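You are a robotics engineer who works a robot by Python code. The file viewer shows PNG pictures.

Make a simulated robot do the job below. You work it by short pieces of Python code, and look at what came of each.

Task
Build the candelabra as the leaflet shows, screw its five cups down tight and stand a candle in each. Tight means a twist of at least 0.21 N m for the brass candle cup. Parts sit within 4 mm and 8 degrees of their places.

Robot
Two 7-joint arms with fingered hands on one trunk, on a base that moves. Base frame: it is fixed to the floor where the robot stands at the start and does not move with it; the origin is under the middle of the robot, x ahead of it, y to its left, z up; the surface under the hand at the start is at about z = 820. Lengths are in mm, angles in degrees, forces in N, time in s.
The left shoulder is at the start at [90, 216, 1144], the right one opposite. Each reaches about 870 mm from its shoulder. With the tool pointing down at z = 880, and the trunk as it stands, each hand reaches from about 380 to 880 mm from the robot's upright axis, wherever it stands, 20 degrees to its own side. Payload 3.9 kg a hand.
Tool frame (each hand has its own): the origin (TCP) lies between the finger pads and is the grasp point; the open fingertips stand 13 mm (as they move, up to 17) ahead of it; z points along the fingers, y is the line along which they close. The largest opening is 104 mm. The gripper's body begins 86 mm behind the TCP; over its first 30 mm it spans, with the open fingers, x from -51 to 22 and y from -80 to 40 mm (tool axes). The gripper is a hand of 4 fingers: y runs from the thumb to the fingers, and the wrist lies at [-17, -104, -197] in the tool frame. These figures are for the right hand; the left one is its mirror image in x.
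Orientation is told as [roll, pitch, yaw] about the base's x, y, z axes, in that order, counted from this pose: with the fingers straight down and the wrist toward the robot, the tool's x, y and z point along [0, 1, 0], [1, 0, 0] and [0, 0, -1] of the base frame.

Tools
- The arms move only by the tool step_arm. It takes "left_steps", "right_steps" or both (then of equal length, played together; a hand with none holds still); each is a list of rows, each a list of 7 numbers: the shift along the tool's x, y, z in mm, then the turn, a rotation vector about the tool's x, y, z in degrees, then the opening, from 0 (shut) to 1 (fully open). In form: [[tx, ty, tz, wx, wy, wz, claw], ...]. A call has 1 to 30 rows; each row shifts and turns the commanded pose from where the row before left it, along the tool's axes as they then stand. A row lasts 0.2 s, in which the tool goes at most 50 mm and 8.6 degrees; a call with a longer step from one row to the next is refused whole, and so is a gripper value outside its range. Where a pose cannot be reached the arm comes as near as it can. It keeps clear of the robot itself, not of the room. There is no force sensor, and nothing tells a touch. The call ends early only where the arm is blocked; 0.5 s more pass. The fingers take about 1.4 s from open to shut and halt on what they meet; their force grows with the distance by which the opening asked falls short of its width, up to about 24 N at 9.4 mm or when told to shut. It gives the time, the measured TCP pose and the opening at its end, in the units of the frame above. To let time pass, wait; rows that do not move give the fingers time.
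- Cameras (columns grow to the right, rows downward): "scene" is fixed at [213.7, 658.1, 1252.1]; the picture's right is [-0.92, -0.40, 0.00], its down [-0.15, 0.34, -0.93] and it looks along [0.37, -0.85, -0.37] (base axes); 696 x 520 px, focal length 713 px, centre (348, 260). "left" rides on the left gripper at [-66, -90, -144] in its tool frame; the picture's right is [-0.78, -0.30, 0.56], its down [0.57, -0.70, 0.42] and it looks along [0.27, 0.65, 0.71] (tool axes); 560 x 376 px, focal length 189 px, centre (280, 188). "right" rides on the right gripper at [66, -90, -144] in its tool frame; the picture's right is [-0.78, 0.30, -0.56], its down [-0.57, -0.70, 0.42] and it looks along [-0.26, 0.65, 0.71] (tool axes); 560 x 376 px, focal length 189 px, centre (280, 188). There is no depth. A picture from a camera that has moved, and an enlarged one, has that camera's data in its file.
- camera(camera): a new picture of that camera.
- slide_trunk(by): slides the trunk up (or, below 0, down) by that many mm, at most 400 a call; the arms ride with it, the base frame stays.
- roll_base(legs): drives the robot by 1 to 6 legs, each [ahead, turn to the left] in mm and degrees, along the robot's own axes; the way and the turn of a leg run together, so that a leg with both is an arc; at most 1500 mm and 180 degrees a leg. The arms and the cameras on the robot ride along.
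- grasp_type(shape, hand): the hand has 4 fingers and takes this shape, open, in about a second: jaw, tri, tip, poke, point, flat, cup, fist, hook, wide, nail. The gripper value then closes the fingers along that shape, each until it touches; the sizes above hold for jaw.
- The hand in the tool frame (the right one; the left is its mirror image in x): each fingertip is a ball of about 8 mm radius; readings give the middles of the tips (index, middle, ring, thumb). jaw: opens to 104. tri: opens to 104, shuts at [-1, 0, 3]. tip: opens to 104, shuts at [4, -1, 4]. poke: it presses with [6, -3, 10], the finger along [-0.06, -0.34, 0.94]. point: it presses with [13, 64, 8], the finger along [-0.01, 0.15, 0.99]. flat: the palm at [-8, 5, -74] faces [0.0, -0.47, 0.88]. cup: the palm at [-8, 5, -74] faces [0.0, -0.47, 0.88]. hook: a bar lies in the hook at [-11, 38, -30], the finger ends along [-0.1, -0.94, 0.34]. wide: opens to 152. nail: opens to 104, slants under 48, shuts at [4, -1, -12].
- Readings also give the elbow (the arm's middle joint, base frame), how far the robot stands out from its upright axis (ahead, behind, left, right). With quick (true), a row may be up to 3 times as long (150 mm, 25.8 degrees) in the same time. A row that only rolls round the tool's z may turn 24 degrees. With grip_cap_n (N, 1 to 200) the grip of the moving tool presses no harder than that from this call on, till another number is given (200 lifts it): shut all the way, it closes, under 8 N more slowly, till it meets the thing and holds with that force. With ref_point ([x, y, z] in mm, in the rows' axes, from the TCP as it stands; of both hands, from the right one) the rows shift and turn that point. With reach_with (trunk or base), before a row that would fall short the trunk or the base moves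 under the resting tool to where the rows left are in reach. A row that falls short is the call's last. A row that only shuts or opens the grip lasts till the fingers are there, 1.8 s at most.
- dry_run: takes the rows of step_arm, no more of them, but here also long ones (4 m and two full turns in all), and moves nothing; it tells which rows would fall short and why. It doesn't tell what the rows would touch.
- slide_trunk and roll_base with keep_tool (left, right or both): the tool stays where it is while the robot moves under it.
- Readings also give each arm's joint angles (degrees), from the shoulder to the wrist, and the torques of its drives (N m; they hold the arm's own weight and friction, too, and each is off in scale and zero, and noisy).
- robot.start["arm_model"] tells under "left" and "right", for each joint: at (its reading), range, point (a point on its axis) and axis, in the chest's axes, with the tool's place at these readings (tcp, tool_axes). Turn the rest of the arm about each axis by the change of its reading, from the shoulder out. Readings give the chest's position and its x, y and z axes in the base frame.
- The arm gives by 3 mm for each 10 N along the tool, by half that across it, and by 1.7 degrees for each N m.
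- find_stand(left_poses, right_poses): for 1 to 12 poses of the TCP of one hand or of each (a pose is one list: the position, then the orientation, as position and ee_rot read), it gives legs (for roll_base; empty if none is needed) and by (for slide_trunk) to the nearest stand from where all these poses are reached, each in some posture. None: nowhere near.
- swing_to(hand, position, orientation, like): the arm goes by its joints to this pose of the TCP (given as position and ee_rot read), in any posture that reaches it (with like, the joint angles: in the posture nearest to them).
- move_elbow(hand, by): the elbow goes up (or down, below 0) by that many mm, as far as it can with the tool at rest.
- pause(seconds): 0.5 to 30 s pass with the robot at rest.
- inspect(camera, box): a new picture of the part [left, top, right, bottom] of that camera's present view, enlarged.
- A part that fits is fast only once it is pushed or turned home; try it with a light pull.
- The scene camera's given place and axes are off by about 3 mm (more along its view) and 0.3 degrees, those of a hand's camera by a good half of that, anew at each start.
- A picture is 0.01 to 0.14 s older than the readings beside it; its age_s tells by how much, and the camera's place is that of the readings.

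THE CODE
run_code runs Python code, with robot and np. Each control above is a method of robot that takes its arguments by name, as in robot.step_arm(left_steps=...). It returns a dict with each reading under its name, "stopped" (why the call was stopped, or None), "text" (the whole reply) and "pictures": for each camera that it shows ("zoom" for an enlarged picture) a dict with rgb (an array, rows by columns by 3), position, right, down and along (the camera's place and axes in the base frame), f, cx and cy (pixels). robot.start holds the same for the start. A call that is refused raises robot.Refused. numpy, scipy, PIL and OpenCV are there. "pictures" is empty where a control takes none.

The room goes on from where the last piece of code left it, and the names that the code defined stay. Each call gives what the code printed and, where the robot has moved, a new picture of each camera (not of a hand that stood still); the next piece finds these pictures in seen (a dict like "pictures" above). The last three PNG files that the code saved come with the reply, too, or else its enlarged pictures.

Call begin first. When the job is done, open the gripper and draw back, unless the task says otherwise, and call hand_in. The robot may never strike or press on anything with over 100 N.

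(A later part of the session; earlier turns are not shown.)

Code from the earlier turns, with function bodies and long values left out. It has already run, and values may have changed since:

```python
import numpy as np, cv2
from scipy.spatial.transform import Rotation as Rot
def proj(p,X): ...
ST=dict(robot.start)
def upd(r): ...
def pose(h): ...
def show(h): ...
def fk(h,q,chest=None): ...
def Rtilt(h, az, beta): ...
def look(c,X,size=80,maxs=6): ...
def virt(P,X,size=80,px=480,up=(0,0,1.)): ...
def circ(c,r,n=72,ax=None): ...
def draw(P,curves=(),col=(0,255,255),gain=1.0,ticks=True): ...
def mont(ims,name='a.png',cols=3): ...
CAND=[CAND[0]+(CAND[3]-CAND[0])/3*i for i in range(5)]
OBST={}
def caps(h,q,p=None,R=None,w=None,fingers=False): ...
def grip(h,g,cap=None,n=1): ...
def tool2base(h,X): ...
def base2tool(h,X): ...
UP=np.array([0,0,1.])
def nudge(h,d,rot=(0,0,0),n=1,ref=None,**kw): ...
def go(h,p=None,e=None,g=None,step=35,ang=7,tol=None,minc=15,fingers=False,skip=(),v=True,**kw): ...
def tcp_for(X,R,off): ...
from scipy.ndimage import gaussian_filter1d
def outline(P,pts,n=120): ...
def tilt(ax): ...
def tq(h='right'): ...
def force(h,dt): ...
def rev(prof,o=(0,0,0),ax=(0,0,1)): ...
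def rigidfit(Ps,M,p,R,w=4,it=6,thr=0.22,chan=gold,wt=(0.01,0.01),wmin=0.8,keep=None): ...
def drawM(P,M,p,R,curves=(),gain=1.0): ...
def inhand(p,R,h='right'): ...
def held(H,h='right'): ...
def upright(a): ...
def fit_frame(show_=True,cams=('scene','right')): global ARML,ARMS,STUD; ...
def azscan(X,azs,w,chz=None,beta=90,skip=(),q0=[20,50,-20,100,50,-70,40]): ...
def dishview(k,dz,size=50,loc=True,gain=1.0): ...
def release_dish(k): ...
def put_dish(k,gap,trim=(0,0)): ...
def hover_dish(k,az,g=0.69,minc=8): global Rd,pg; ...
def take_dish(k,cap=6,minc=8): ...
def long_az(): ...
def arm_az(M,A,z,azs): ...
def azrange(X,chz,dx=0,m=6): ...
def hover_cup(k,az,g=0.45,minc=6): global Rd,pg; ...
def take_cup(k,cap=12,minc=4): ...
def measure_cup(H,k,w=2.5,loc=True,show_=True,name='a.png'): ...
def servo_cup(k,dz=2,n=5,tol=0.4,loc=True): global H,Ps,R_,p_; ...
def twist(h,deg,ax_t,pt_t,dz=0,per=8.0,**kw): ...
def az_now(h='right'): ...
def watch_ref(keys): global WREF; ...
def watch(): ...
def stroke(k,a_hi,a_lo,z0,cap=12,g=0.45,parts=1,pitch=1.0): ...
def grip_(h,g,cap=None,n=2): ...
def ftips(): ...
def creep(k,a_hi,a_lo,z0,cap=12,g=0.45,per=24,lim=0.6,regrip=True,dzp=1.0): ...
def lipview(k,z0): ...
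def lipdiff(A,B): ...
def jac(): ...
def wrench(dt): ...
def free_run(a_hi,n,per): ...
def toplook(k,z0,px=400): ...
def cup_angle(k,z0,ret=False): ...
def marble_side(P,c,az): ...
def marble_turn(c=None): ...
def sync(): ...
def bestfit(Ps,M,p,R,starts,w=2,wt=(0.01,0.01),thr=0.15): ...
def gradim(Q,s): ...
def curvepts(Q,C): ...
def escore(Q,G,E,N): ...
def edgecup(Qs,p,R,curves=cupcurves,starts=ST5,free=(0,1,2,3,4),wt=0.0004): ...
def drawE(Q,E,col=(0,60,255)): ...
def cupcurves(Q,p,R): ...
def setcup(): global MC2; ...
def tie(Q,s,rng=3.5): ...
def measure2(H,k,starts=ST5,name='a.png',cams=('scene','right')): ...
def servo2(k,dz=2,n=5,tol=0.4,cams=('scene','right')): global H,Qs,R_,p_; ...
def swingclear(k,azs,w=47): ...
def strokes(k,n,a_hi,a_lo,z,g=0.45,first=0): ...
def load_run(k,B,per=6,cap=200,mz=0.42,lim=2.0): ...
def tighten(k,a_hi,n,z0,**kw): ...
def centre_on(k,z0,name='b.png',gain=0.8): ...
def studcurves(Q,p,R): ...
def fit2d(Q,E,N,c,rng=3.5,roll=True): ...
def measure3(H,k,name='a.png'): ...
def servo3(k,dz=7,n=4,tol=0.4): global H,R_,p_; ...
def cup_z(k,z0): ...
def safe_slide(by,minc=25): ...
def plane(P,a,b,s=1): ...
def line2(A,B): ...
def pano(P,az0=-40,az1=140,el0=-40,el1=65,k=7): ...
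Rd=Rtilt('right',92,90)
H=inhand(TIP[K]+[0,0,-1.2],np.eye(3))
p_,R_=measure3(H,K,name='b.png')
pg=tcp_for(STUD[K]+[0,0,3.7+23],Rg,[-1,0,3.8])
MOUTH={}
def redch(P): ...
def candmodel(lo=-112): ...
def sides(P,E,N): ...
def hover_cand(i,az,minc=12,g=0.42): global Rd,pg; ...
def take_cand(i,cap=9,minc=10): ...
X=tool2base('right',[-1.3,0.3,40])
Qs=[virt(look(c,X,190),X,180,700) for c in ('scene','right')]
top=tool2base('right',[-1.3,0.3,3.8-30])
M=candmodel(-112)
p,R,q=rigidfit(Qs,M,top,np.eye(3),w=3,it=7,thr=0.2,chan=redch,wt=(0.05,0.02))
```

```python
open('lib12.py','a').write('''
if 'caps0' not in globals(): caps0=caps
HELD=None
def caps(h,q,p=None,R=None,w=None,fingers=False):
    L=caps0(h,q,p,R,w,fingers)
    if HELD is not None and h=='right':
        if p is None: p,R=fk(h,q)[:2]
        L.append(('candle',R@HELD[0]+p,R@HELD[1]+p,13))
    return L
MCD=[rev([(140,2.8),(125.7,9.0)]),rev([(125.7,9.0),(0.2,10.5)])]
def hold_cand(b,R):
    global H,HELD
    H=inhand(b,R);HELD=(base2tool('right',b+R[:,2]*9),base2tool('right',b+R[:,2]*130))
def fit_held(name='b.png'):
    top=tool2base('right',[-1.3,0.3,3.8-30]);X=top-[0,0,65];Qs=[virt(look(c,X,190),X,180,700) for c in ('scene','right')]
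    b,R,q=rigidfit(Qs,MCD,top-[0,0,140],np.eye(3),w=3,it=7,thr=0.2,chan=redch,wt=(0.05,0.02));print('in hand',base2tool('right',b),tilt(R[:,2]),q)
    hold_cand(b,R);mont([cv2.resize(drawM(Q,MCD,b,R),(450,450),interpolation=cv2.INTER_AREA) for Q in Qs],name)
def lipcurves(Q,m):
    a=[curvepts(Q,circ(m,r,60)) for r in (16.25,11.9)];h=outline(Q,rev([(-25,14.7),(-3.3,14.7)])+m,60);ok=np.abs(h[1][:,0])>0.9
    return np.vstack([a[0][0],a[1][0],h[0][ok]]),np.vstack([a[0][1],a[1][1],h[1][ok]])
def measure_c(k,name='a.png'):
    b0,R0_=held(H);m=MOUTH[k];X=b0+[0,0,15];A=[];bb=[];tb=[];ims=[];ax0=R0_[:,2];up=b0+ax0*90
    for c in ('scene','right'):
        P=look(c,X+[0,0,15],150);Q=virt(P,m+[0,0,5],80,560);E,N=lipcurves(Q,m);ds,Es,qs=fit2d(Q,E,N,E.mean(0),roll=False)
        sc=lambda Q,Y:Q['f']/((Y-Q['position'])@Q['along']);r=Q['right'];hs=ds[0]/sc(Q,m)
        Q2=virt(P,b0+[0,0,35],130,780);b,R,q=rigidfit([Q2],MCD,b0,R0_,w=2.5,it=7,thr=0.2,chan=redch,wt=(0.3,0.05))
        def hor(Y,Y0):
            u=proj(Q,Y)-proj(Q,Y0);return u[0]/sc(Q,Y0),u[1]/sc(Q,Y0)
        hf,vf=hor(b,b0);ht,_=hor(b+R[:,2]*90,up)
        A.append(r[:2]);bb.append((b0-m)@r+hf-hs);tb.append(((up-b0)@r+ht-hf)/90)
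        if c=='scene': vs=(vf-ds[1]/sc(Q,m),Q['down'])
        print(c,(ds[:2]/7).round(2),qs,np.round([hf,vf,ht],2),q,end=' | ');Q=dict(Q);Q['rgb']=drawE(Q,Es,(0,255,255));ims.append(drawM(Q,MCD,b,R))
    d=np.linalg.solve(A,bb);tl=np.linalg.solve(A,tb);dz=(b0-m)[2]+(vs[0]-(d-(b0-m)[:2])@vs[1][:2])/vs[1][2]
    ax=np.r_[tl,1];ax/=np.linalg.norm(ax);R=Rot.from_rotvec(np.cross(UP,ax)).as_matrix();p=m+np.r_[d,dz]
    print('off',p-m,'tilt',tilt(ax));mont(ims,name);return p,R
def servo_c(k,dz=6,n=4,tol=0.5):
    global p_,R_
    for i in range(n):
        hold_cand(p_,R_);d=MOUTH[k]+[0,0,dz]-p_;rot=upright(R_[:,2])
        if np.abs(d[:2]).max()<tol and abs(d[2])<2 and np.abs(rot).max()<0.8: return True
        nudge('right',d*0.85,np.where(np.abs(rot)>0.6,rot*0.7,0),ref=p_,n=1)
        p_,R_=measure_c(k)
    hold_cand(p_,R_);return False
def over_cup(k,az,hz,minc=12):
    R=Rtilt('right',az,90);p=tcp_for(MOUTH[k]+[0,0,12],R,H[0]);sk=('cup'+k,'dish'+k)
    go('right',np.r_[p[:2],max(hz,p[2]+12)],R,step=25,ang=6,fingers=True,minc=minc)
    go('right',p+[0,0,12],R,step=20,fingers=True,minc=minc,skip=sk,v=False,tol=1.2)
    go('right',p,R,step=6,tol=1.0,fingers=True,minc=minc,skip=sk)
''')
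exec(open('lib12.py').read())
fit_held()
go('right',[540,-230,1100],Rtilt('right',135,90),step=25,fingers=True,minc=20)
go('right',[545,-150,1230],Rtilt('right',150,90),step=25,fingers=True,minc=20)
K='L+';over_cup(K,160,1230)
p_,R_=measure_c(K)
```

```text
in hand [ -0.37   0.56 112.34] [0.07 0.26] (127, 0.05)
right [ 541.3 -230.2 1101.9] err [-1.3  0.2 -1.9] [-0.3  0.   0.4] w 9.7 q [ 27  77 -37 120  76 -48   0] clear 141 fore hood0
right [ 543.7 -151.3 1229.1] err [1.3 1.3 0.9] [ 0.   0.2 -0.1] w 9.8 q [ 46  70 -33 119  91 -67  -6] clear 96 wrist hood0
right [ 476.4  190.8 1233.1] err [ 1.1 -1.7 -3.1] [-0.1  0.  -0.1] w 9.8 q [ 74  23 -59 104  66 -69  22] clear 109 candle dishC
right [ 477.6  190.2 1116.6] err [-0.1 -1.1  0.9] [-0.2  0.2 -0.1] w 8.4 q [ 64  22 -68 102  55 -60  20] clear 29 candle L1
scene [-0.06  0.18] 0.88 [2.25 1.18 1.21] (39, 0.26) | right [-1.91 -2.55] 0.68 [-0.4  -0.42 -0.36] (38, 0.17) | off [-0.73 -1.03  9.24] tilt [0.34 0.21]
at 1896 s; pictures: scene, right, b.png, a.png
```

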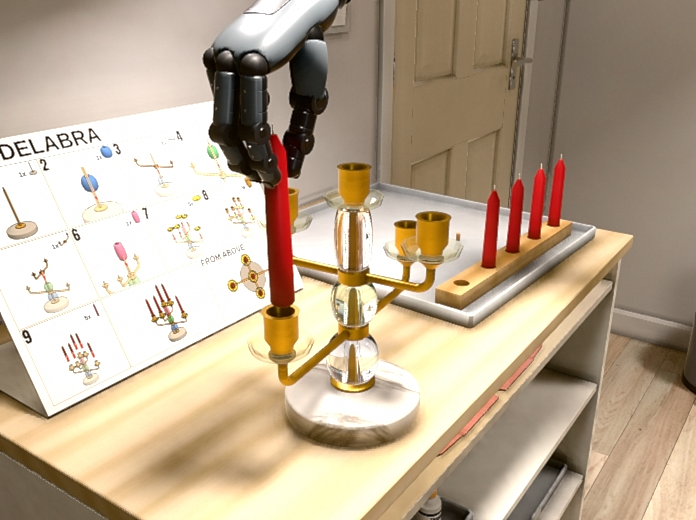

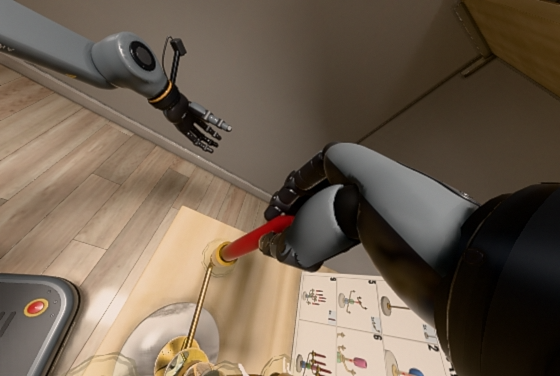

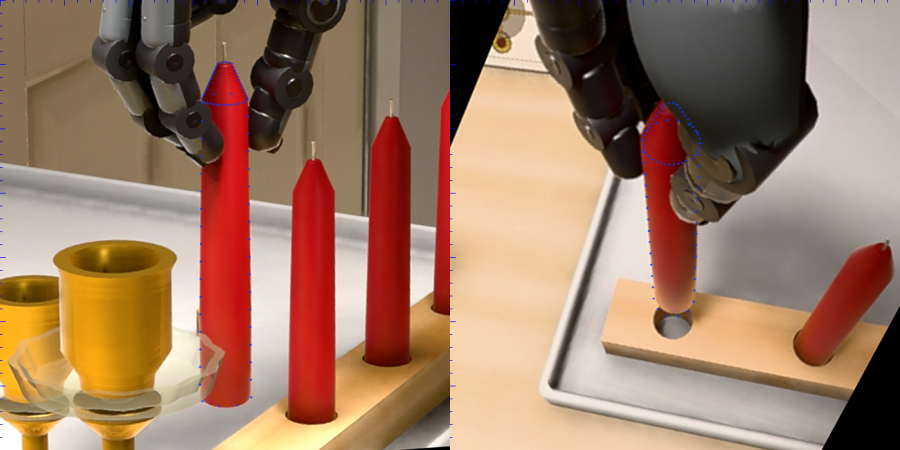

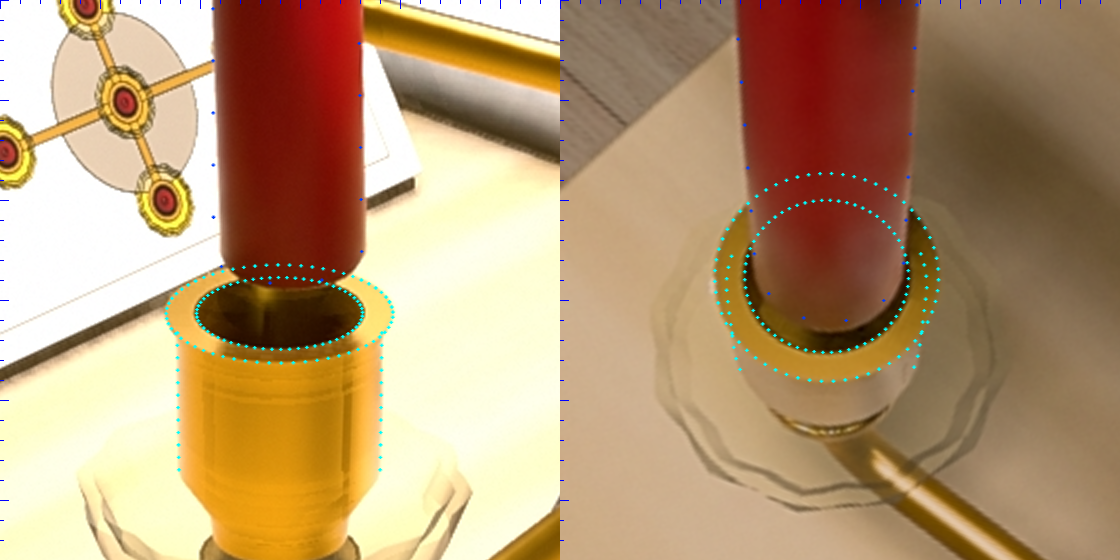

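```python
open('lib12.py','a').write('''
def rcand(h): return 10.3-0.0103*h
def centreline(P,b0,ax0,hs,w=4.5):
    o=P['position'];a=(b0+ax0*20-o);r=np.cross(a,UP);r/=np.linalg.norm(r);ds=np.arange(-17,17.01,0.1);rows=[]
    for h in hs:
        I=0
        for dh in (-1,0,1):
            uv=proj(P,b0+ax0*(h+dh)+ds[:,None]*r).astype(np.float32)-0.5
            I=I+np.sqrt(cv2.remap(P['rgb'],uv[None,:,0].copy(),uv[None,:,1].copy(),cv2.INTER_LINEAR)[0].astype(float)+4)/3
        g=np.linalg.norm(gaussian_filter1d(I,2.5,axis=0,order=1),axis=1);g=np.tanh(g/0.15);cs=np.arange(-w,w+.01,0.1)
        rows.append(np.interp(cs-rcand(h),ds,g)+np.interp(cs+rcand(h),ds,g))
    rows=np.array(rows);hs=np.array(hs,float);best=(-1,0,0)
    for c in np.arange(-w,w+.01,0.1):
        for t in np.arange(-0.07,0.0701,0.002):
            j=np.clip(np.round((c+t*hs+w)/0.1).astype(int),0,rows.shape[1]-1);s=rows[np.arange(len(hs)),j].mean()
            if s>best[0]: best=(s,c,t)
    return best[1],best[2],round(best[0]/2,2),r
def measure_c(k,name='a.png'):
    b0,R0_=held(H);m=MOUTH[k];A=[];bb=[];tb=[];ims=[];ax0=R0_[:,2]
    for c in ('scene','right'):
        P=look(c,b0+[0,0,30],150);Q=virt(P,m+[0,0,8],80,560);E,N=lipcurves(Q,m);ds,Es,qs=fit2d(Q,E,N,E.mean(0),roll=False)
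        sc=lambda Y:Q['f']/((Y-Q['position'])@Q['along']);hs=ds[0]/sc(m)
        hf,t,q,r=centreline(P,b0,ax0,np.arange(8,81,3));A.append(r[:2]);bb.append((b0-m)@r+hf-hs);tb.append(ax0@r+t)
        if c=='scene':
            zz=np.arange(-7,9,0.1);v=(Q['position']-b0)*[1,1,0];v/=np.linalg.norm(v)
            uv=proj(P,b0+r*hf+v*8.8+zz[:,None]*UP).astype(np.float32)-0.5;G=cv2.remap(redch(P),uv[None,:,0].copy(),uv[None,:,1].copy(),cv2.INTER_LINEAR)[0]
            z1=zz[gaussian_filter1d(G,3,order=1).argmax()];vs=(z1*Q['down'][2]-ds[1]/sc(m),Q['down'])
        print(c,(ds[:2]/7).round(2),qs,'%.2f %.1f'%(hf,np.degrees(t)),q,end=' | ')
        im=drawE(Q,Es,(0,255,255));Q=dict(Q);Q['rgb']=im
        ims.append(drawE(Q,proj(Q,np.array([b0+ax0*h+r*(hf+t*h+s*rcand(h)) for h in range(3,60,3) for s in(-1,1)]))))
    d=np.linalg.solve(A,bb);tl=np.linalg.solve(A,tb);dz=(b0-m)[2]+(vs[0]-(d-(b0-m)[:2])@vs[1][:2])/vs[1][2]
    ax=np.r_[tl,1];ax/=np.linalg.norm(ax);R=Rot.from_rotvec(np.cross(UP,ax)).as_matrix();p=m+np.r_[d,dz]
    print('off',p-m,'tilt',tilt(ax));mont(ims,name);return p,R
''')
exec(open('lib12.py').read().replace('HELD=None',''))
p_,R_=measure_c(K)
```

```text
scene [-0.07  0.18] 0.88 2.90 -1.5 1.0 | right [-1.89 -2.43] 0.69 -1.10 0.9 0.94 | off [-1.62 -0.8  19.26] tilt [ 1.47 -0.11]
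at 1896 s; pictures: a.png
```

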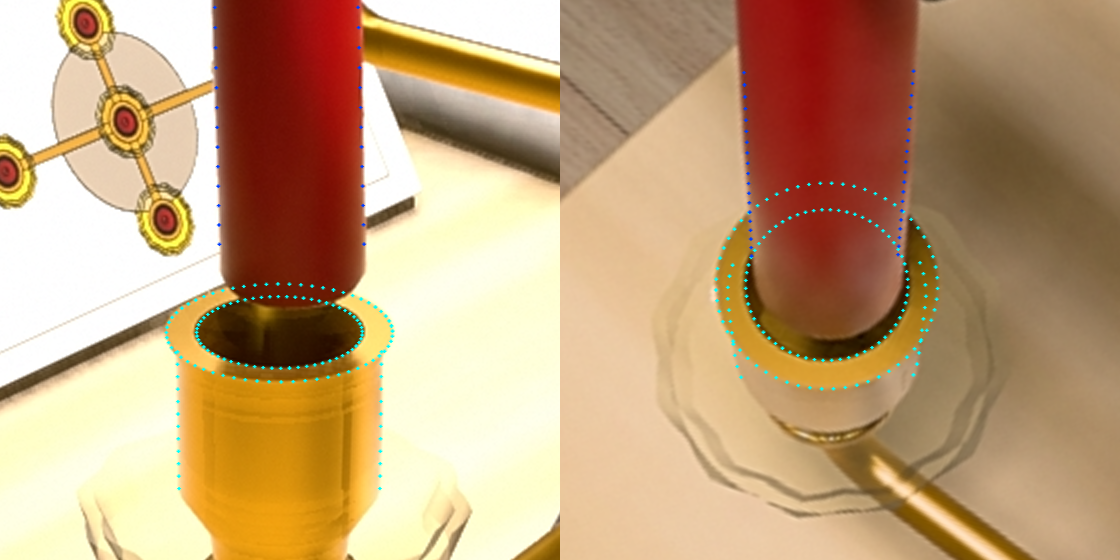

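```python
s=open('lib12.py').read()
s=s.replace("z1=zz[gaussian_filter1d(G,3,order=1).argmax()]","z1=zz[np.where(gaussian_filter1d(G,2)<0.12)[0].max(initial=0)]").replace('HELD=None','HELD=globals().get("HELD")')
open('lib12.py','w').write(s);exec(s)
p_,R_=measure_c(K,name='b.png');print('bottom in tool',base2tool('right',p_),ST['right_fingertips'])
X=tool2base('right',[0,0,-10]);mont([draw(virt(look(c,X,110),X,100,500),[p_+R_[:,2]*140,circ(p_+R_[:,2]*125.7,9)],gain=1.3) for c in('scene','right')],'a.png')
```

```text
scene [-0.05  0.2 ] 0.88 2.90 -1.5 1.0 | right [-1.89 -2.44] 0.69 -1.10 0.9 0.94 | off [-1.61 -0.79 19.77] tilt [ 1.47 -0.11]
bottom in tool [  0.75  -2.31 103.69] [[8.1, 11.9, 4.0], [-11.3, 11.8, 3.9], [-29.8, -4.7, -64.9], [-1.1, -14.8, 2.9]]
at 1896 s; pictures: b.png, a.png
```

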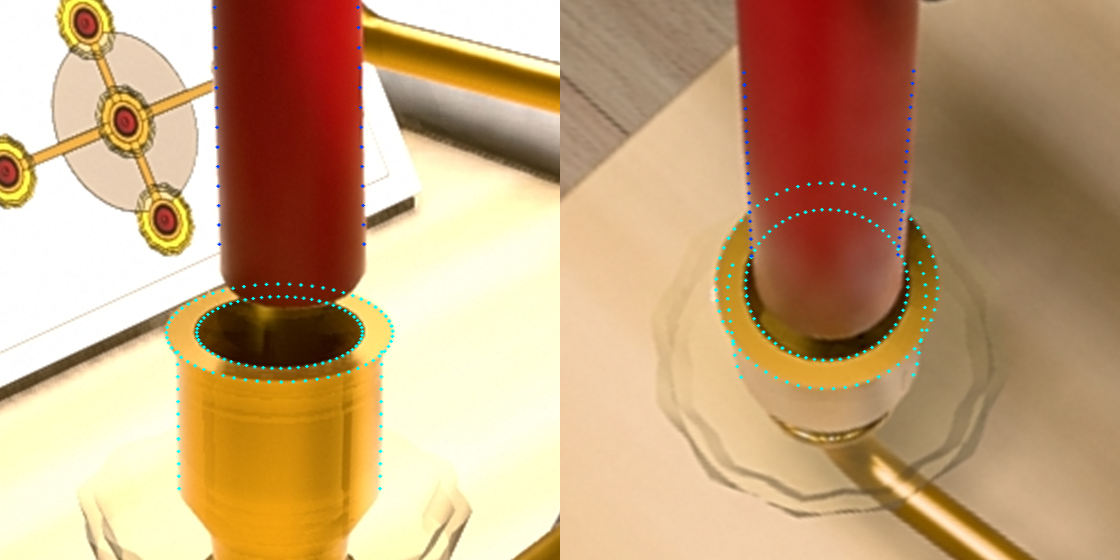

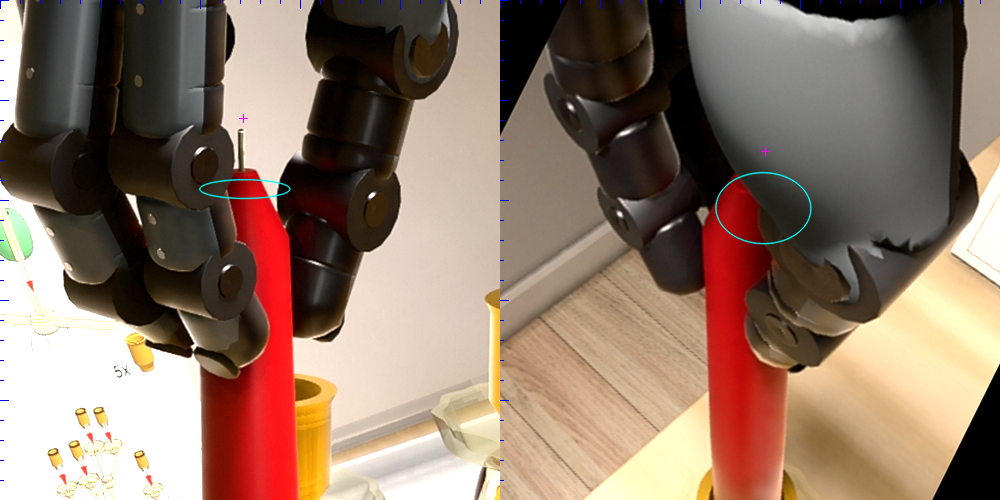

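```python
s=open('lib12.py').read()
s=s.replace("G=cv2.remap(redch(P),uv[None,:,0].copy(),uv[None,:,1].copy(),cv2.INTER_LINEAR)[0]","G=cv2.remap(P['rgb'],uv[None,:,0].copy(),uv[None,:,1].copy(),cv2.INTER_LINEAR)[0].astype(float);G=(G[:,0]-G[:,1])/(G[:,0]+G[:,1]+8)").replace("gaussian_filter1d(G,2)<0.12","gaussian_filter1d(G,2)<0.4")
open('lib12.py','w').write(s);exec(s)
p_,R_=measure_c(K);print('bottom in tool',base2tool('right',p_))
if 6<(p_-MOUTH[K])[2]<12: print(servo_c(K,dz=6))
```

```text
scene [-0.06  0.2 ] 0.88 2.90 -1.5 1.0 | right [-1.89 -2.46] 0.69 -1.10 0.9 0.94 | off [-1.62 -0.79  8.18] tilt [ 1.47 -0.11]
bottom in tool [  0.78  -2.38 115.29]
scene [-0.09  0.21] 0.83 -0.30 0.0 1.0 | right [ 0.35 -0.67] 0.69 -0.40 0.1 0.94 | off [-0.63  0.03  6.28] tilt [0.49 0.17]
scene [-0.18  0.16] 0.83 -0.00 0.0 1.0 | right [ 0.71 -1.1 ] 0.7 2.10 -1.1 0.94 | off [ 0.99 -2.19  5.11] tilt [0.02 1.13]
scene [-0.06  0.18] 0.83 -0.80 0.2 1.0 | right [-0.39 -0.74] 0.69 -0.60 0.2 0.95 | off [-0.46  0.49  6.  ] tilt [-0.12 -0.24]
True
at 1898 s; pictures: scene, a.png
```

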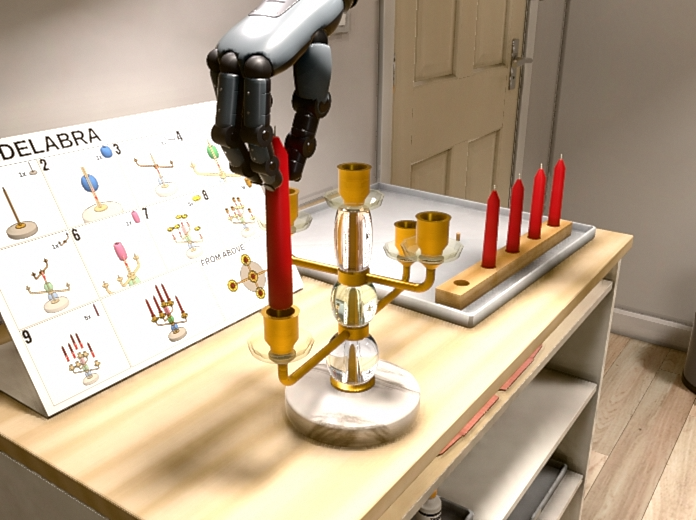

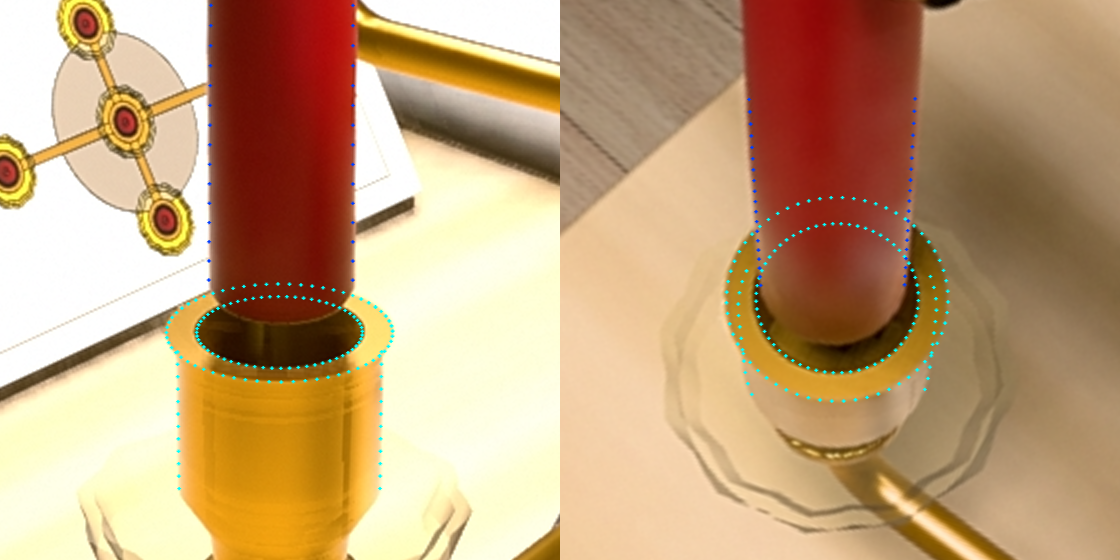

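```python
open('lib12.py','a').write('''
def cand_top(k,z0,c='scene'):
    X=np.r_[MOUTH[k][:2],z0];Q=virt(look(c,X,60),X,50,400);I=Q['rgb'].astype(float);m=((I[...,0]-I[...,1])/(I[...,0]+I[...,1]+8)>0.5)&(I[...,0]>70)
    m[:,:130]=0;m[:,270:]=0;rows=np.where(m.sum(1)>=10)[0]
    if len(rows)==0: return np.nan,np.nan,Q
    v=rows[0];u=np.where(m[v+6])[0].mean();return z0+((v-200)/8+2.6*abs(Q['along'][2]))/Q['down'][2],(u+0.5-200)/8,Q
def lower_c(k,dz0,maxd=27):
    m=MOUTH[k][2];z,s,Q=cand_top(k,m+dz0+140);z_=z;t0=tq();cmd=0;print('start top %.2f side %.2f'%(z-m-140,s));zs=z;over=0
    while dz0-cmd>-maxd-2:
        st=3.0 if -3>dz0-cmd>-15 or dz0-cmd>4 else 1.5
        nudge('right',[0,0,-st],n=1);cmd+=st;z,s,Q=cand_top(k,zs-cmd+over);over=cmd-(zs-z)
        print('cmd %.1f foot %.2f side %.2f over %.1f'%(dz0-cmd,z-m-140,s,over),force('right',tq()-t0)[:3].round(1))
        if not np.isfinite(z) or (over>2.0 and z_-z<0.35*st): break
        z_=z
    return z-m-140,Q
''')
exec(open('lib12.py').read())
watch_ref(['S-','L+'])
d,Q=lower_c(K,(p_-MOUTH[K])[2]);print(watch())
X=MOUTH[K]+[0,0,50];mont([virt(look('scene',X,200),X,190,400)['rgb'],Q['rgb'],virt(look('right',MOUTH[K],80),MOUTH[K],70,400)['rgb']],'a.png')
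```

```text
start top 6.73 side 0.94
cmd 3.0 foot 3.68 side 1.25 over -0.1 [ 2.3  2.9 -0.9]
cmd 1.5 foot 2.25 side 1.19 over 0.0 [-0.  -2.8  0.4]
cmd 0.0 foot 1.96 side 1.00 over 1.2 [-0.3 -2.4  0.3]
cmd -1.5 foot 0.65 side 0.75 over 1.4 [ 0.4 -2.4 -0. ]
cmd -3.0 foot -1.56 side 0.81 over 0.7 [ 3.   2.7 -0.9]
cmd -4.5 foot -2.76 side 0.88 over 1.0 [-0.1 -2.4  0.5]
cmd -7.5 foot -6.36 side 0.38 over 0.4 [ 1.2 -1.1  0.3]
cmd -10.5 foot -9.22 side 0.81 over 0.6 [ 3.   2.4 -0.4]
cmd -13.5 foot -11.18 side -0.25 over 1.6 [ 1.5 -1.2  0.2]
cmd -16.5 foot -15.09 side -0.25 over 0.7 [ 1.1 -1.2  0.1]
cmd -18.0 foot -16.34 side -0.62 over 0.9 [ 1.4 -0.7 -0.5]
cmd -19.5 foot -17.48 side -0.50 over 1.3 [ 0.6 -2.2  0.4]
cmd -21.0 foot -19.52 side 0.06 over 0.8 [ 2.8  1.9 -0.5]
cmd -22.5 foot -20.66 side 0.00 over 1.1 [ 1.  -1.7  0.1]
cmd -24.0 foot -20.65 side -0.06 over 2.6 [ 0.9 -1.5  1.8]
{'S-': (-0.0, 0.03, 1.0), 'L+': (-0.01, 0.04, 1.0)}
at 1906 s; pictures: scene, right, a.png
```

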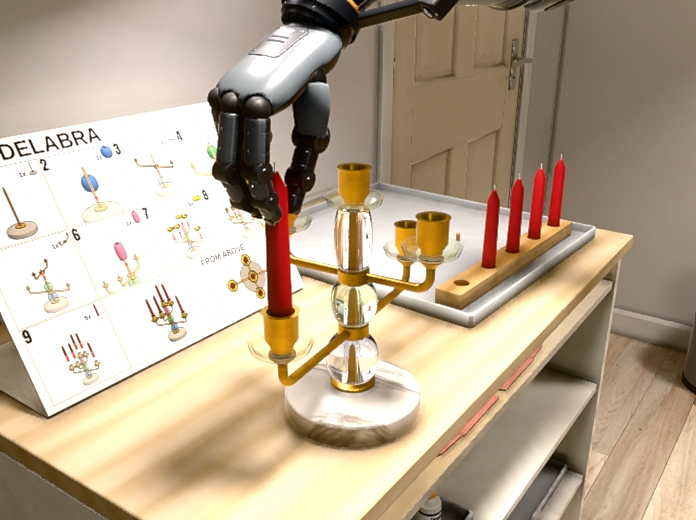

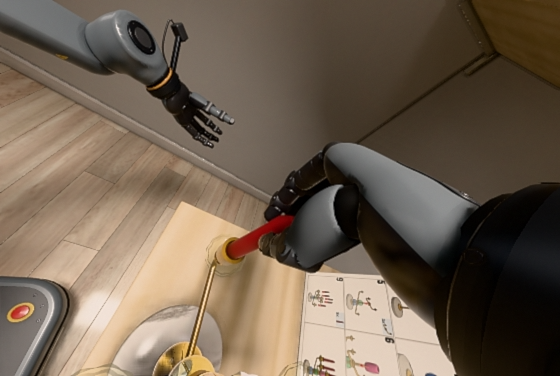

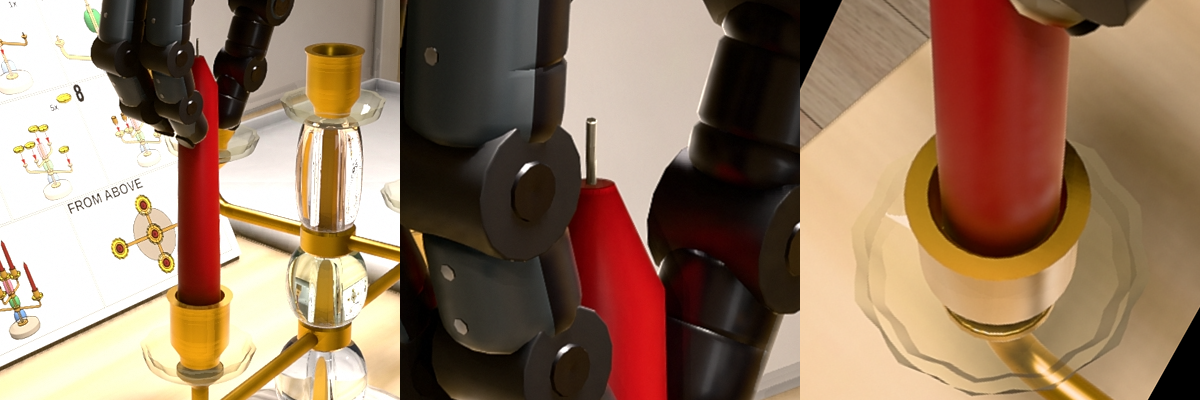

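```python
open('lib12.py','a').write('''
def release_c(k,push=2,hz=None):
    global HELD
    m=MOUTH[k][2];t0=tq()
    for i in range(push):
        nudge('right',[0,0,-1.0]);z,s,Q=cand_top(k,m+119);print('foot %.2f side %.2f'%(z-m-140,s),force('right',tq()-t0)[:3].round(1))
    nudge('right',[0,0,1.0*push+0.8]);grip_('right',0.25,n=2);grip_('right',0.38,n=2);HELD=None
    z,s,Q=cand_top(k,m+119);print('free: foot %.2f side %.2f'%(z-m-140,s))
    nudge('right',[0,0,62],n=6);OBST['candle'+k]=(MOUTH[k],MOUTH[k]+[0,0,118],11)
    return check_c(k)
def check_c(k,name='a.png',cams=('scene','right')):
    m=MOUTH[k];b0=m-[0,0,21.5];A=[];bb=[];tb=[];ims=[]
    for c in cams:
        P=look(c,m+[0,0,50],170);hf,t,q,r=centreline(P,b0,UP,np.arange(35,110,3));A.append(r[:2]);bb.append(hf);tb.append(t);print(c,'%.2f %.1f'%(hf,np.degrees(t)),q,end=' | ')
        Q=virt(P,m+[0,0,50],170,560);ims.append(drawE(Q,proj(Q,np.array([b0+UP*h+r*(hf+t*h+s*rcand(h)) for h in range(25,125,5) for s in(-1,1)]))))
    z,s,Q=cand_top(k,m[2]+119);print('foot %.2f side %.2f'%(z-m[2]-140,s),'tilt',np.degrees(np.linalg.lstsq(A,tb,rcond=None)[0]));mont(ims,name)
''')
exec(open('lib12.py').read())
release_c(K);print(watch())
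```

```text
foot -21.03 side 0.81 [2.3 3.5 1. ]
foot -21.03 side 0.81 [1.1 3.3 3. ]
free: foot -20.78 side 0.50
scene 0.20 -0.2 1.0 | right 0.50 -0.8 0.97 | foot -20.39 side -0.11 tilt [-0.2   0.83]
{'S-': (0.03, 0.04, 0.99), 'L+': (0.01, 0.02, 1.0)}
at 1911 s; pictures: scene, right, a.png
```

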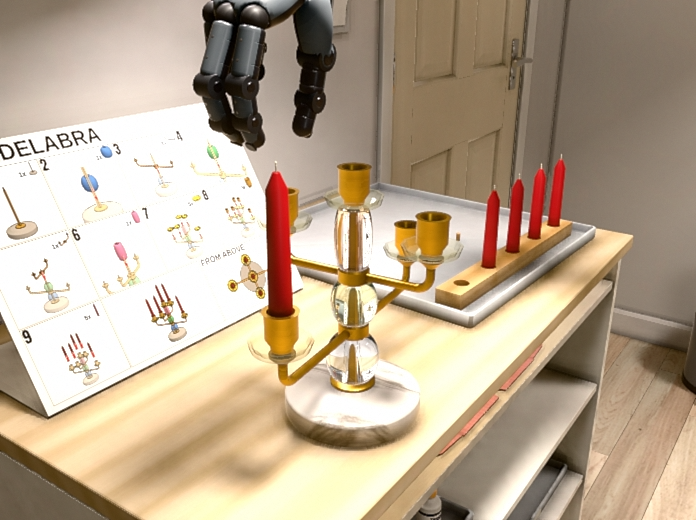

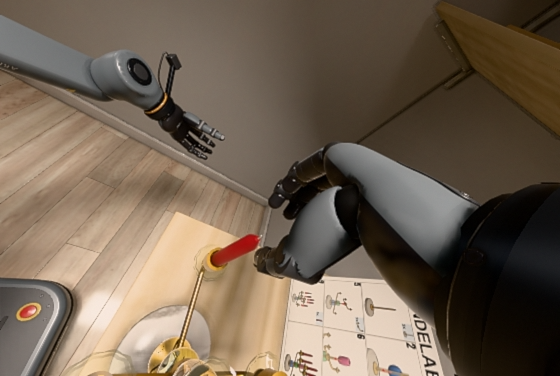

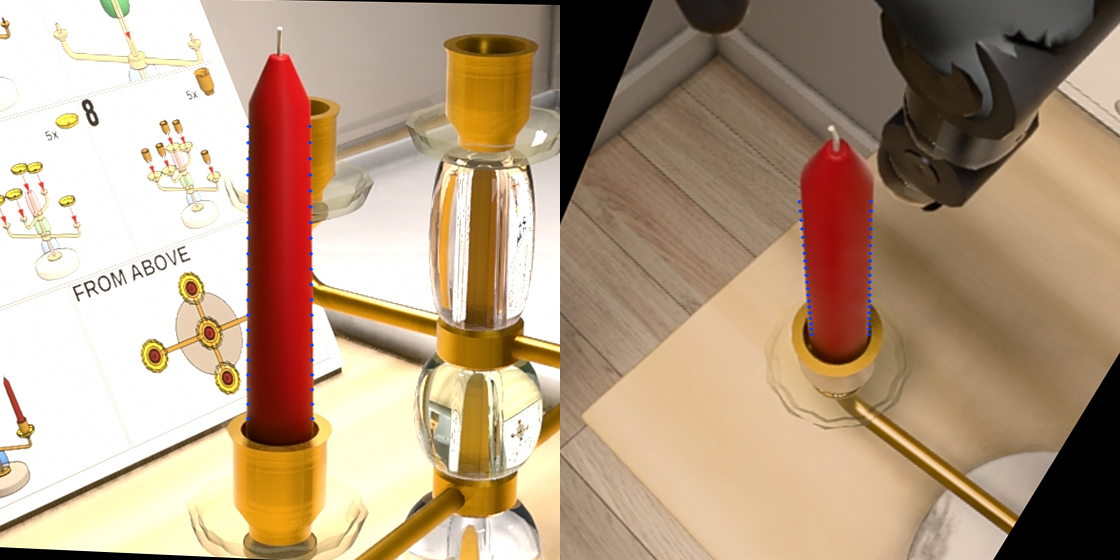

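```python
s=open('lib12.py').read().replace("max(1100,pose('right')[0][2])","1055");open('lib12.py','w').write(s);exec(s)
go('right',np.r_[pose('right')[0][:2],1180],g=0.42,fingers=True,minc=10)
go('right',[540,-150,1170],Rtilt('right',145,90),step=30,fingers=True,minc=20)
go('right',[510,-310,1080],Rtilt('right',125,90),step=30,fingers=True,minc=20)
CAND[1]=CAND[1]+[0,1.5,0.5]
pc,Rc=hover_cand(1,120)
```

```text
right [ 477.2  191.2 1180. ] err [-0.5 -0.5  0. ] [0. 0. 0.] w 42.0 q [ 69  23 -64 105  59 -64  22] clear 50 thumb candleL+
right [ 539.8 -152.2 1169.4] err [0.2 2.2 0.6] [0.3 0.2 0.3] w 42.2 q [ 44  74 -43 123  82 -56   1] clear 117 fore hood0
right [ 510.7 -310.1 1079.6] err [-0.7  0.1  0.4] [-0.  -0.1 -0.2] w 42.2 q [ 19  94 -40 123  79 -33   5] clear 111 thumb cand1
right [ 408.9 -324.3 1054.1] err [ 0.4 -2.5  0.9] [-0.2 -0.  -0. ] w 42.2 q [  6 115 -54 133  19  -5  64] clear 66 thumb cand1
right [ 409.6 -326.7 1001.8] err [-0.3 -0.1 -0.3] [ 0.3  0.2 -0. ] w 42.2 q [  4 104 -55 126  14  -8  61] clear 51 thumb cand2
top [ 410.39 -327.81  969.9 ] [ 0.15 -0.01  0.21] tilt [ 0.18 -0.01] (174, 0.1)
at 1922 s; pictures: scene, right, a.png
```

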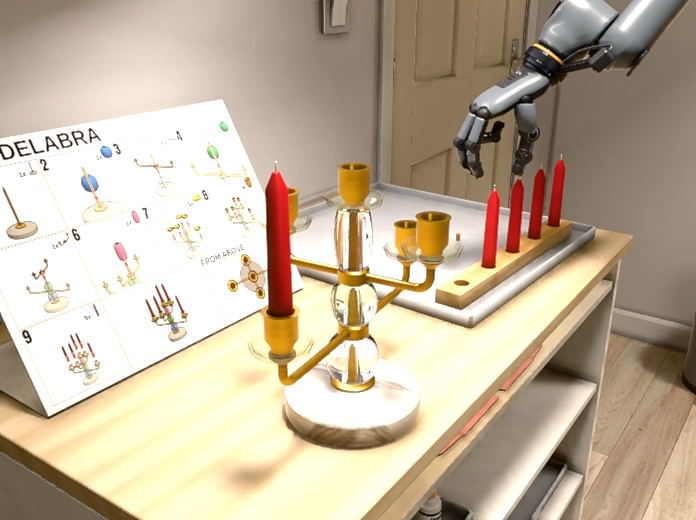

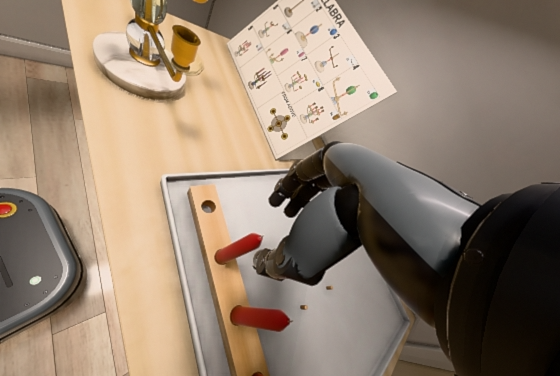

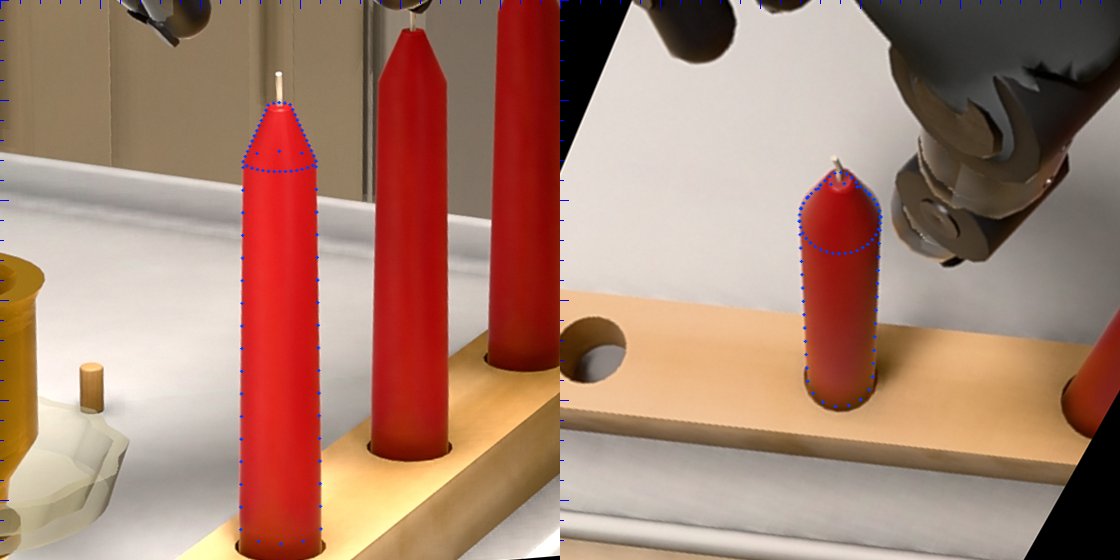

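```python
r=upd(robot.move_elbow(hand='right',by=-70));show('right')
take_cand(1,cap=11);fit_held()
go('right',[540,-280,1100],Rtilt('right',135,90),step=25,fingers=True,minc=20)
go('right',[550,-130,1200],Rtilt('right',150,90),step=25,fingers=True,minc=20)
K='S+';over_cup(K,158,1200)
X=MOUTH[K]+[0,0,30];mont([draw(virt(look(c,X,140),X,130,560),[circ(MOUTH[K],12)]) for c in('scene','right')],'a.png')
```

```text
right [ 409.9 -326.4 1002. ] [-0.3 -0.1 30. ] w 42.2 q [-26.4  88.2 -14.4 129.8  48.8 -24.5  19.1] elb [  41.8 -508.7 1366.8] t 1923.3
right [ 410.5 -327.1  942.9] err [-1.1  0.3  0.4] [-0.1 -0.2  0. ] w 42.2 q [-18  78 -26 122  45 -25  14] clear 38 thumb2 cand2
width 25.2 [[9.4, 20.0, 4.2], [-11.1, 20.2, 3.7], [-29.9, -6.7, -53.9], [-0.3, -19.9, 2.0]]
width 12.1 [[8.6, 11.8, 4.1], [-11.3, 11.7, 4.0], [-30.3, -7.3, -58.0], [-0.4, -16.0, 3.5]]
width 12.1 [[8.6, 11.8, 4.1], [-11.1, 10.7, 2.6], [-29.1, -6.0, -63.1], [-0.2, -17.0, 2.0]]
[410.1, -325.7, 1002.4] 12.0 [[8.6, 11.8, 4.1], [-10.8, 10.1, 3.9], [-29.8, -4.9, -64.2], [-0.2, -14.9, 1.6]]
in hand [ -3.08  -2.34 113.56] [0.91 0.46] (146, 0.1)
right [ 539.9 -281.4 1099.3] err [0.1 1.4 0.7] [ 0.2 -0.1 -0.1] w 12.1 q [ 20  79 -28 117  84 -50 -10] clear 135 fore hood0
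right [ 548.2 -128.6 1201.9] err [ 1.8 -1.4 -1.9] [-0.3 -0.1 -0.2] w 12.1 q [ 44  64 -35 118  84 -68  -5] clear 99 fore hood0
right [ 547.9   54.6 1200.3] err [-2.4  0.4 -0.3] [0.2 0.1 0.1] w 10.9 q [ 61  38 -50 108  71 -70   5] clear 22 candle cupS+
right [ 545.5   55.  1178.9] err [-0.   0.  -0.5] [ 0.   0.1 -0.3] w 10.6 q [ 59  38 -52 108  70 -67   4] clear 30 candle S-1
at 1944 s; pictures: scene, right, b.png, a.png
```

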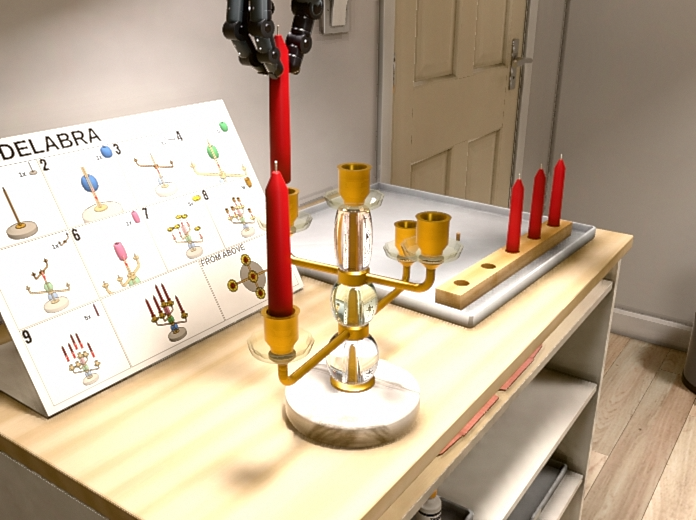

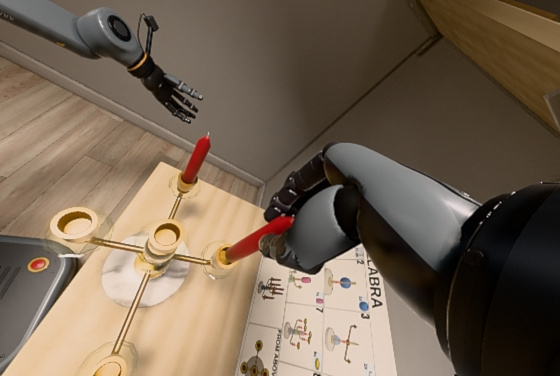

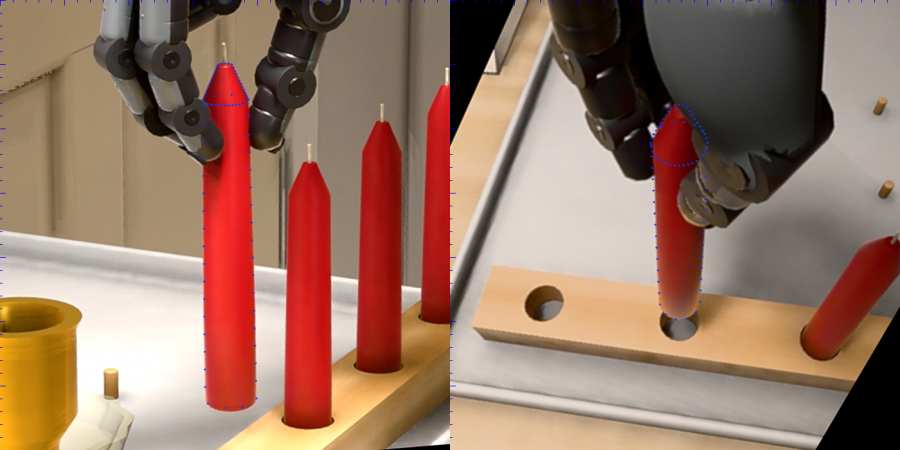

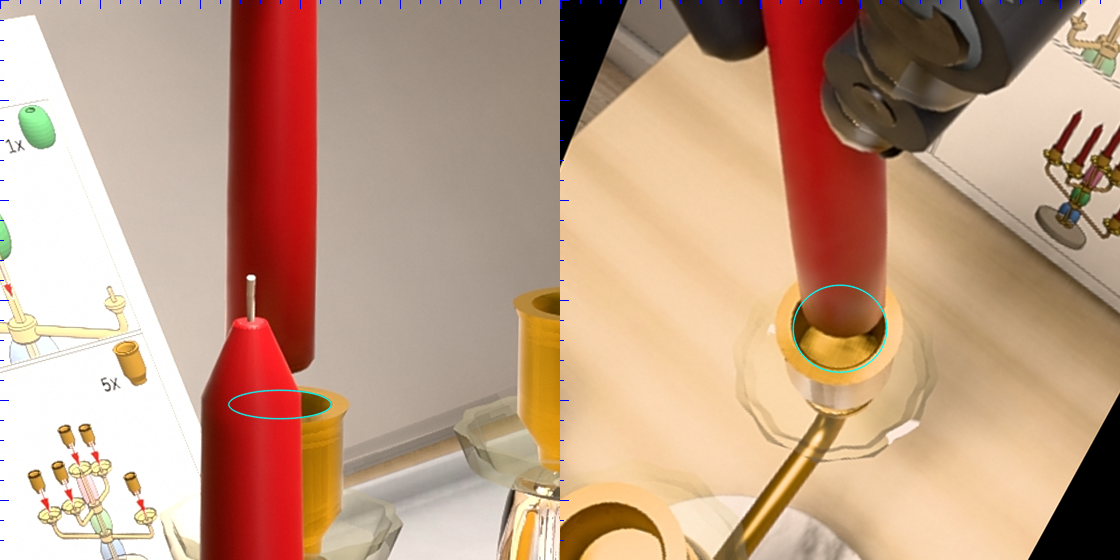

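```python
s=open('lib12.py').read()
i=s.rindex('def measure_c');j=s.index('def cand_top');body=s[i:j]
body=body.replace("sc=lambda Y:","ds,Es=(np.zeros(3),E) if (c=='scene' and k in HIDDEN) else (ds,Es)\n        sc=lambda Y:").replace("np.arange(8,81,3)","np.arange(14,81,3)")
body=body.replace("ax=np.r_[tl,1]","zt=cand_top(k,b0[2]+140)[0]-m[2]-140.6;print('dz foot %.1f tip %.1f'%(dz,zt),end=' ');dz=zt if np.isfinite(zt) and abs(zt-(b0-m)[2])<5 else (dz if abs(dz-(b0-m)[2])<5 else (b0-m)[2])\n    ax=np.r_[tl,1]")
open('lib12.py','a').write('\nHIDDEN={"S+"}\n'+body);exec(open('lib12.py').read())
watch_ref(['S-','L+'])
p_,R_=measure_c(K)
print(servo_c(K,dz=6,tol=0.6))
```

```text
scene [0. 0.] 0.53 -2.10 1.1 1.0 | right [-0.19 -0.64] 0.63 1.00 -1.1 0.97 | dz foot 5.2 tip 10.1 off [ 2.64 -0.09 10.08] tilt [-1.53  1.43]
scene [0. 0.] 0.53 0.30 0.3 1.0 | right [-0.37 -1.74] 0.61 -0.60 0.2 0.97 | dz foot -0.6 tip 6.4 off [ 0.08 -0.41  6.44] tilt [-0.33  0.17]
True
at 1944 s; pictures: scene, right, a.png
```

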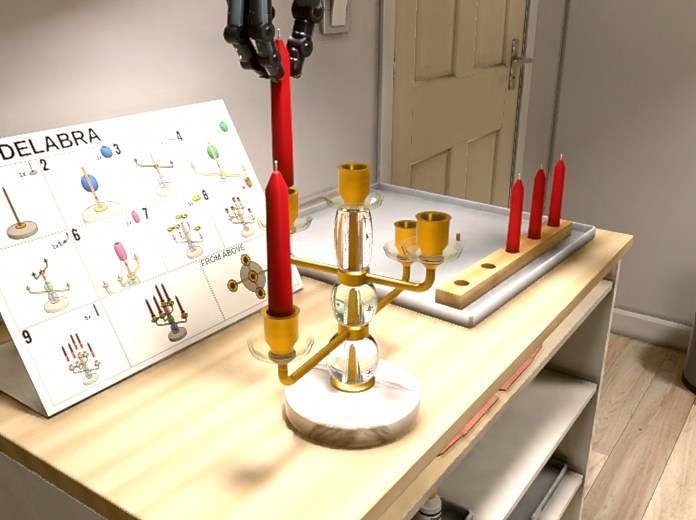

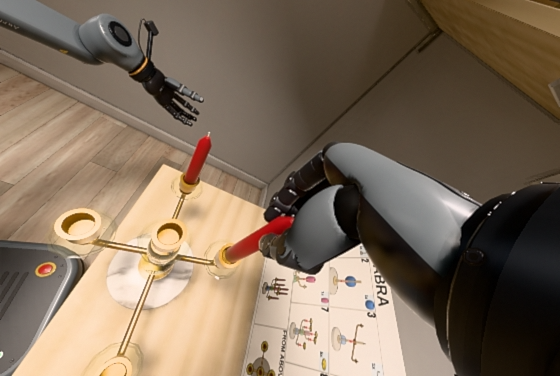

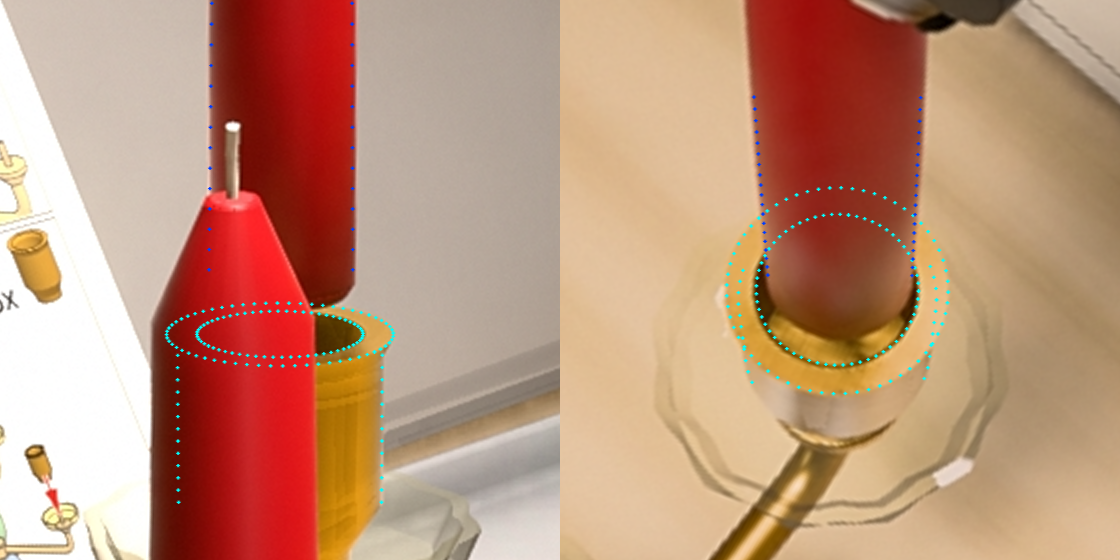

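```python
d,Q=lower_c(K,(p_-MOUTH[K])[2]);print(watch())
if d<-19.5: release_c(K)
else: mont([Q['rgb']],'a.png')
print(watch())
```

```text
start top 7.11 side -0.11
cmd 3.4 foot 5.15 side -0.35 over 1.0 [1.1 0.8 0.6]
cmd 1.9 foot 3.56 side 0.32 over 0.9 [-3.1 -3.2  1. ]
cmd 0.4 foot 2.47 side 0.07 over 1.4 [-1.8 -2.5  1.1]
cmd -1.1 foot 1.25 side -0.18 over 1.6 [-2.1 -2.8  1.1]
cmd -2.6 foot -0.23 side 0.24 over 1.7 [1.  0.3 0.5]
cmd -4.1 foot -2.10 side -0.05 over 1.3 [-2.  -2.6  1.2]
cmd -7.1 foot -5.22 side -0.51 over 1.2 [-1.6 -2.3  1.4]
cmd -10.1 foot -7.98 side 0.45 over 1.4 [-2.6 -3.3  1.8]
cmd -13.1 foot -11.37 side -0.05 over 1.0 [-1.9 -2.8  1.3]
cmd -16.1 foot -14.40 side -0.34 over 1.0 [-1.  -2.3  1. ]
cmd -17.6 foot -15.69 side 0.38 over 1.2 [-0.3 -1.4  1.9]
cmd -19.1 foot -17.73 side -0.09 over 0.7 [-1.5 -2.9  1.3]
cmd -20.6 foot -18.91 side -0.41 over 1.0 [-1.  -2.6  1.4]
cmd -22.1 foot -20.46 side -0.71 over 0.9 [-1.5 -3.   1.2]
cmd -23.6 foot -20.76 side -0.68 over 2.1 [2.1 0.6 3.3]
{'S-': (0.01, -0.01, 1.0), 'L+': (0.0, -0.01, 1.0)}
foot -20.80 side -0.14 [-2.7 -3.9  3.3]
foot -20.80 side -0.25 [-4.  -4.9  4.3]
free: foot -20.68 side -0.30
scene 1.00 -0.7 0.98 | right -0.30 0.3 0.99 | foot -20.80 side -0.39 tilt [0.75 0.06]
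{'S-': (-0.01, -0.03, 1.0), 'L+': (0.0, -0.01, 1.0)}
at 1958 s; pictures: scene, right, a.png
```

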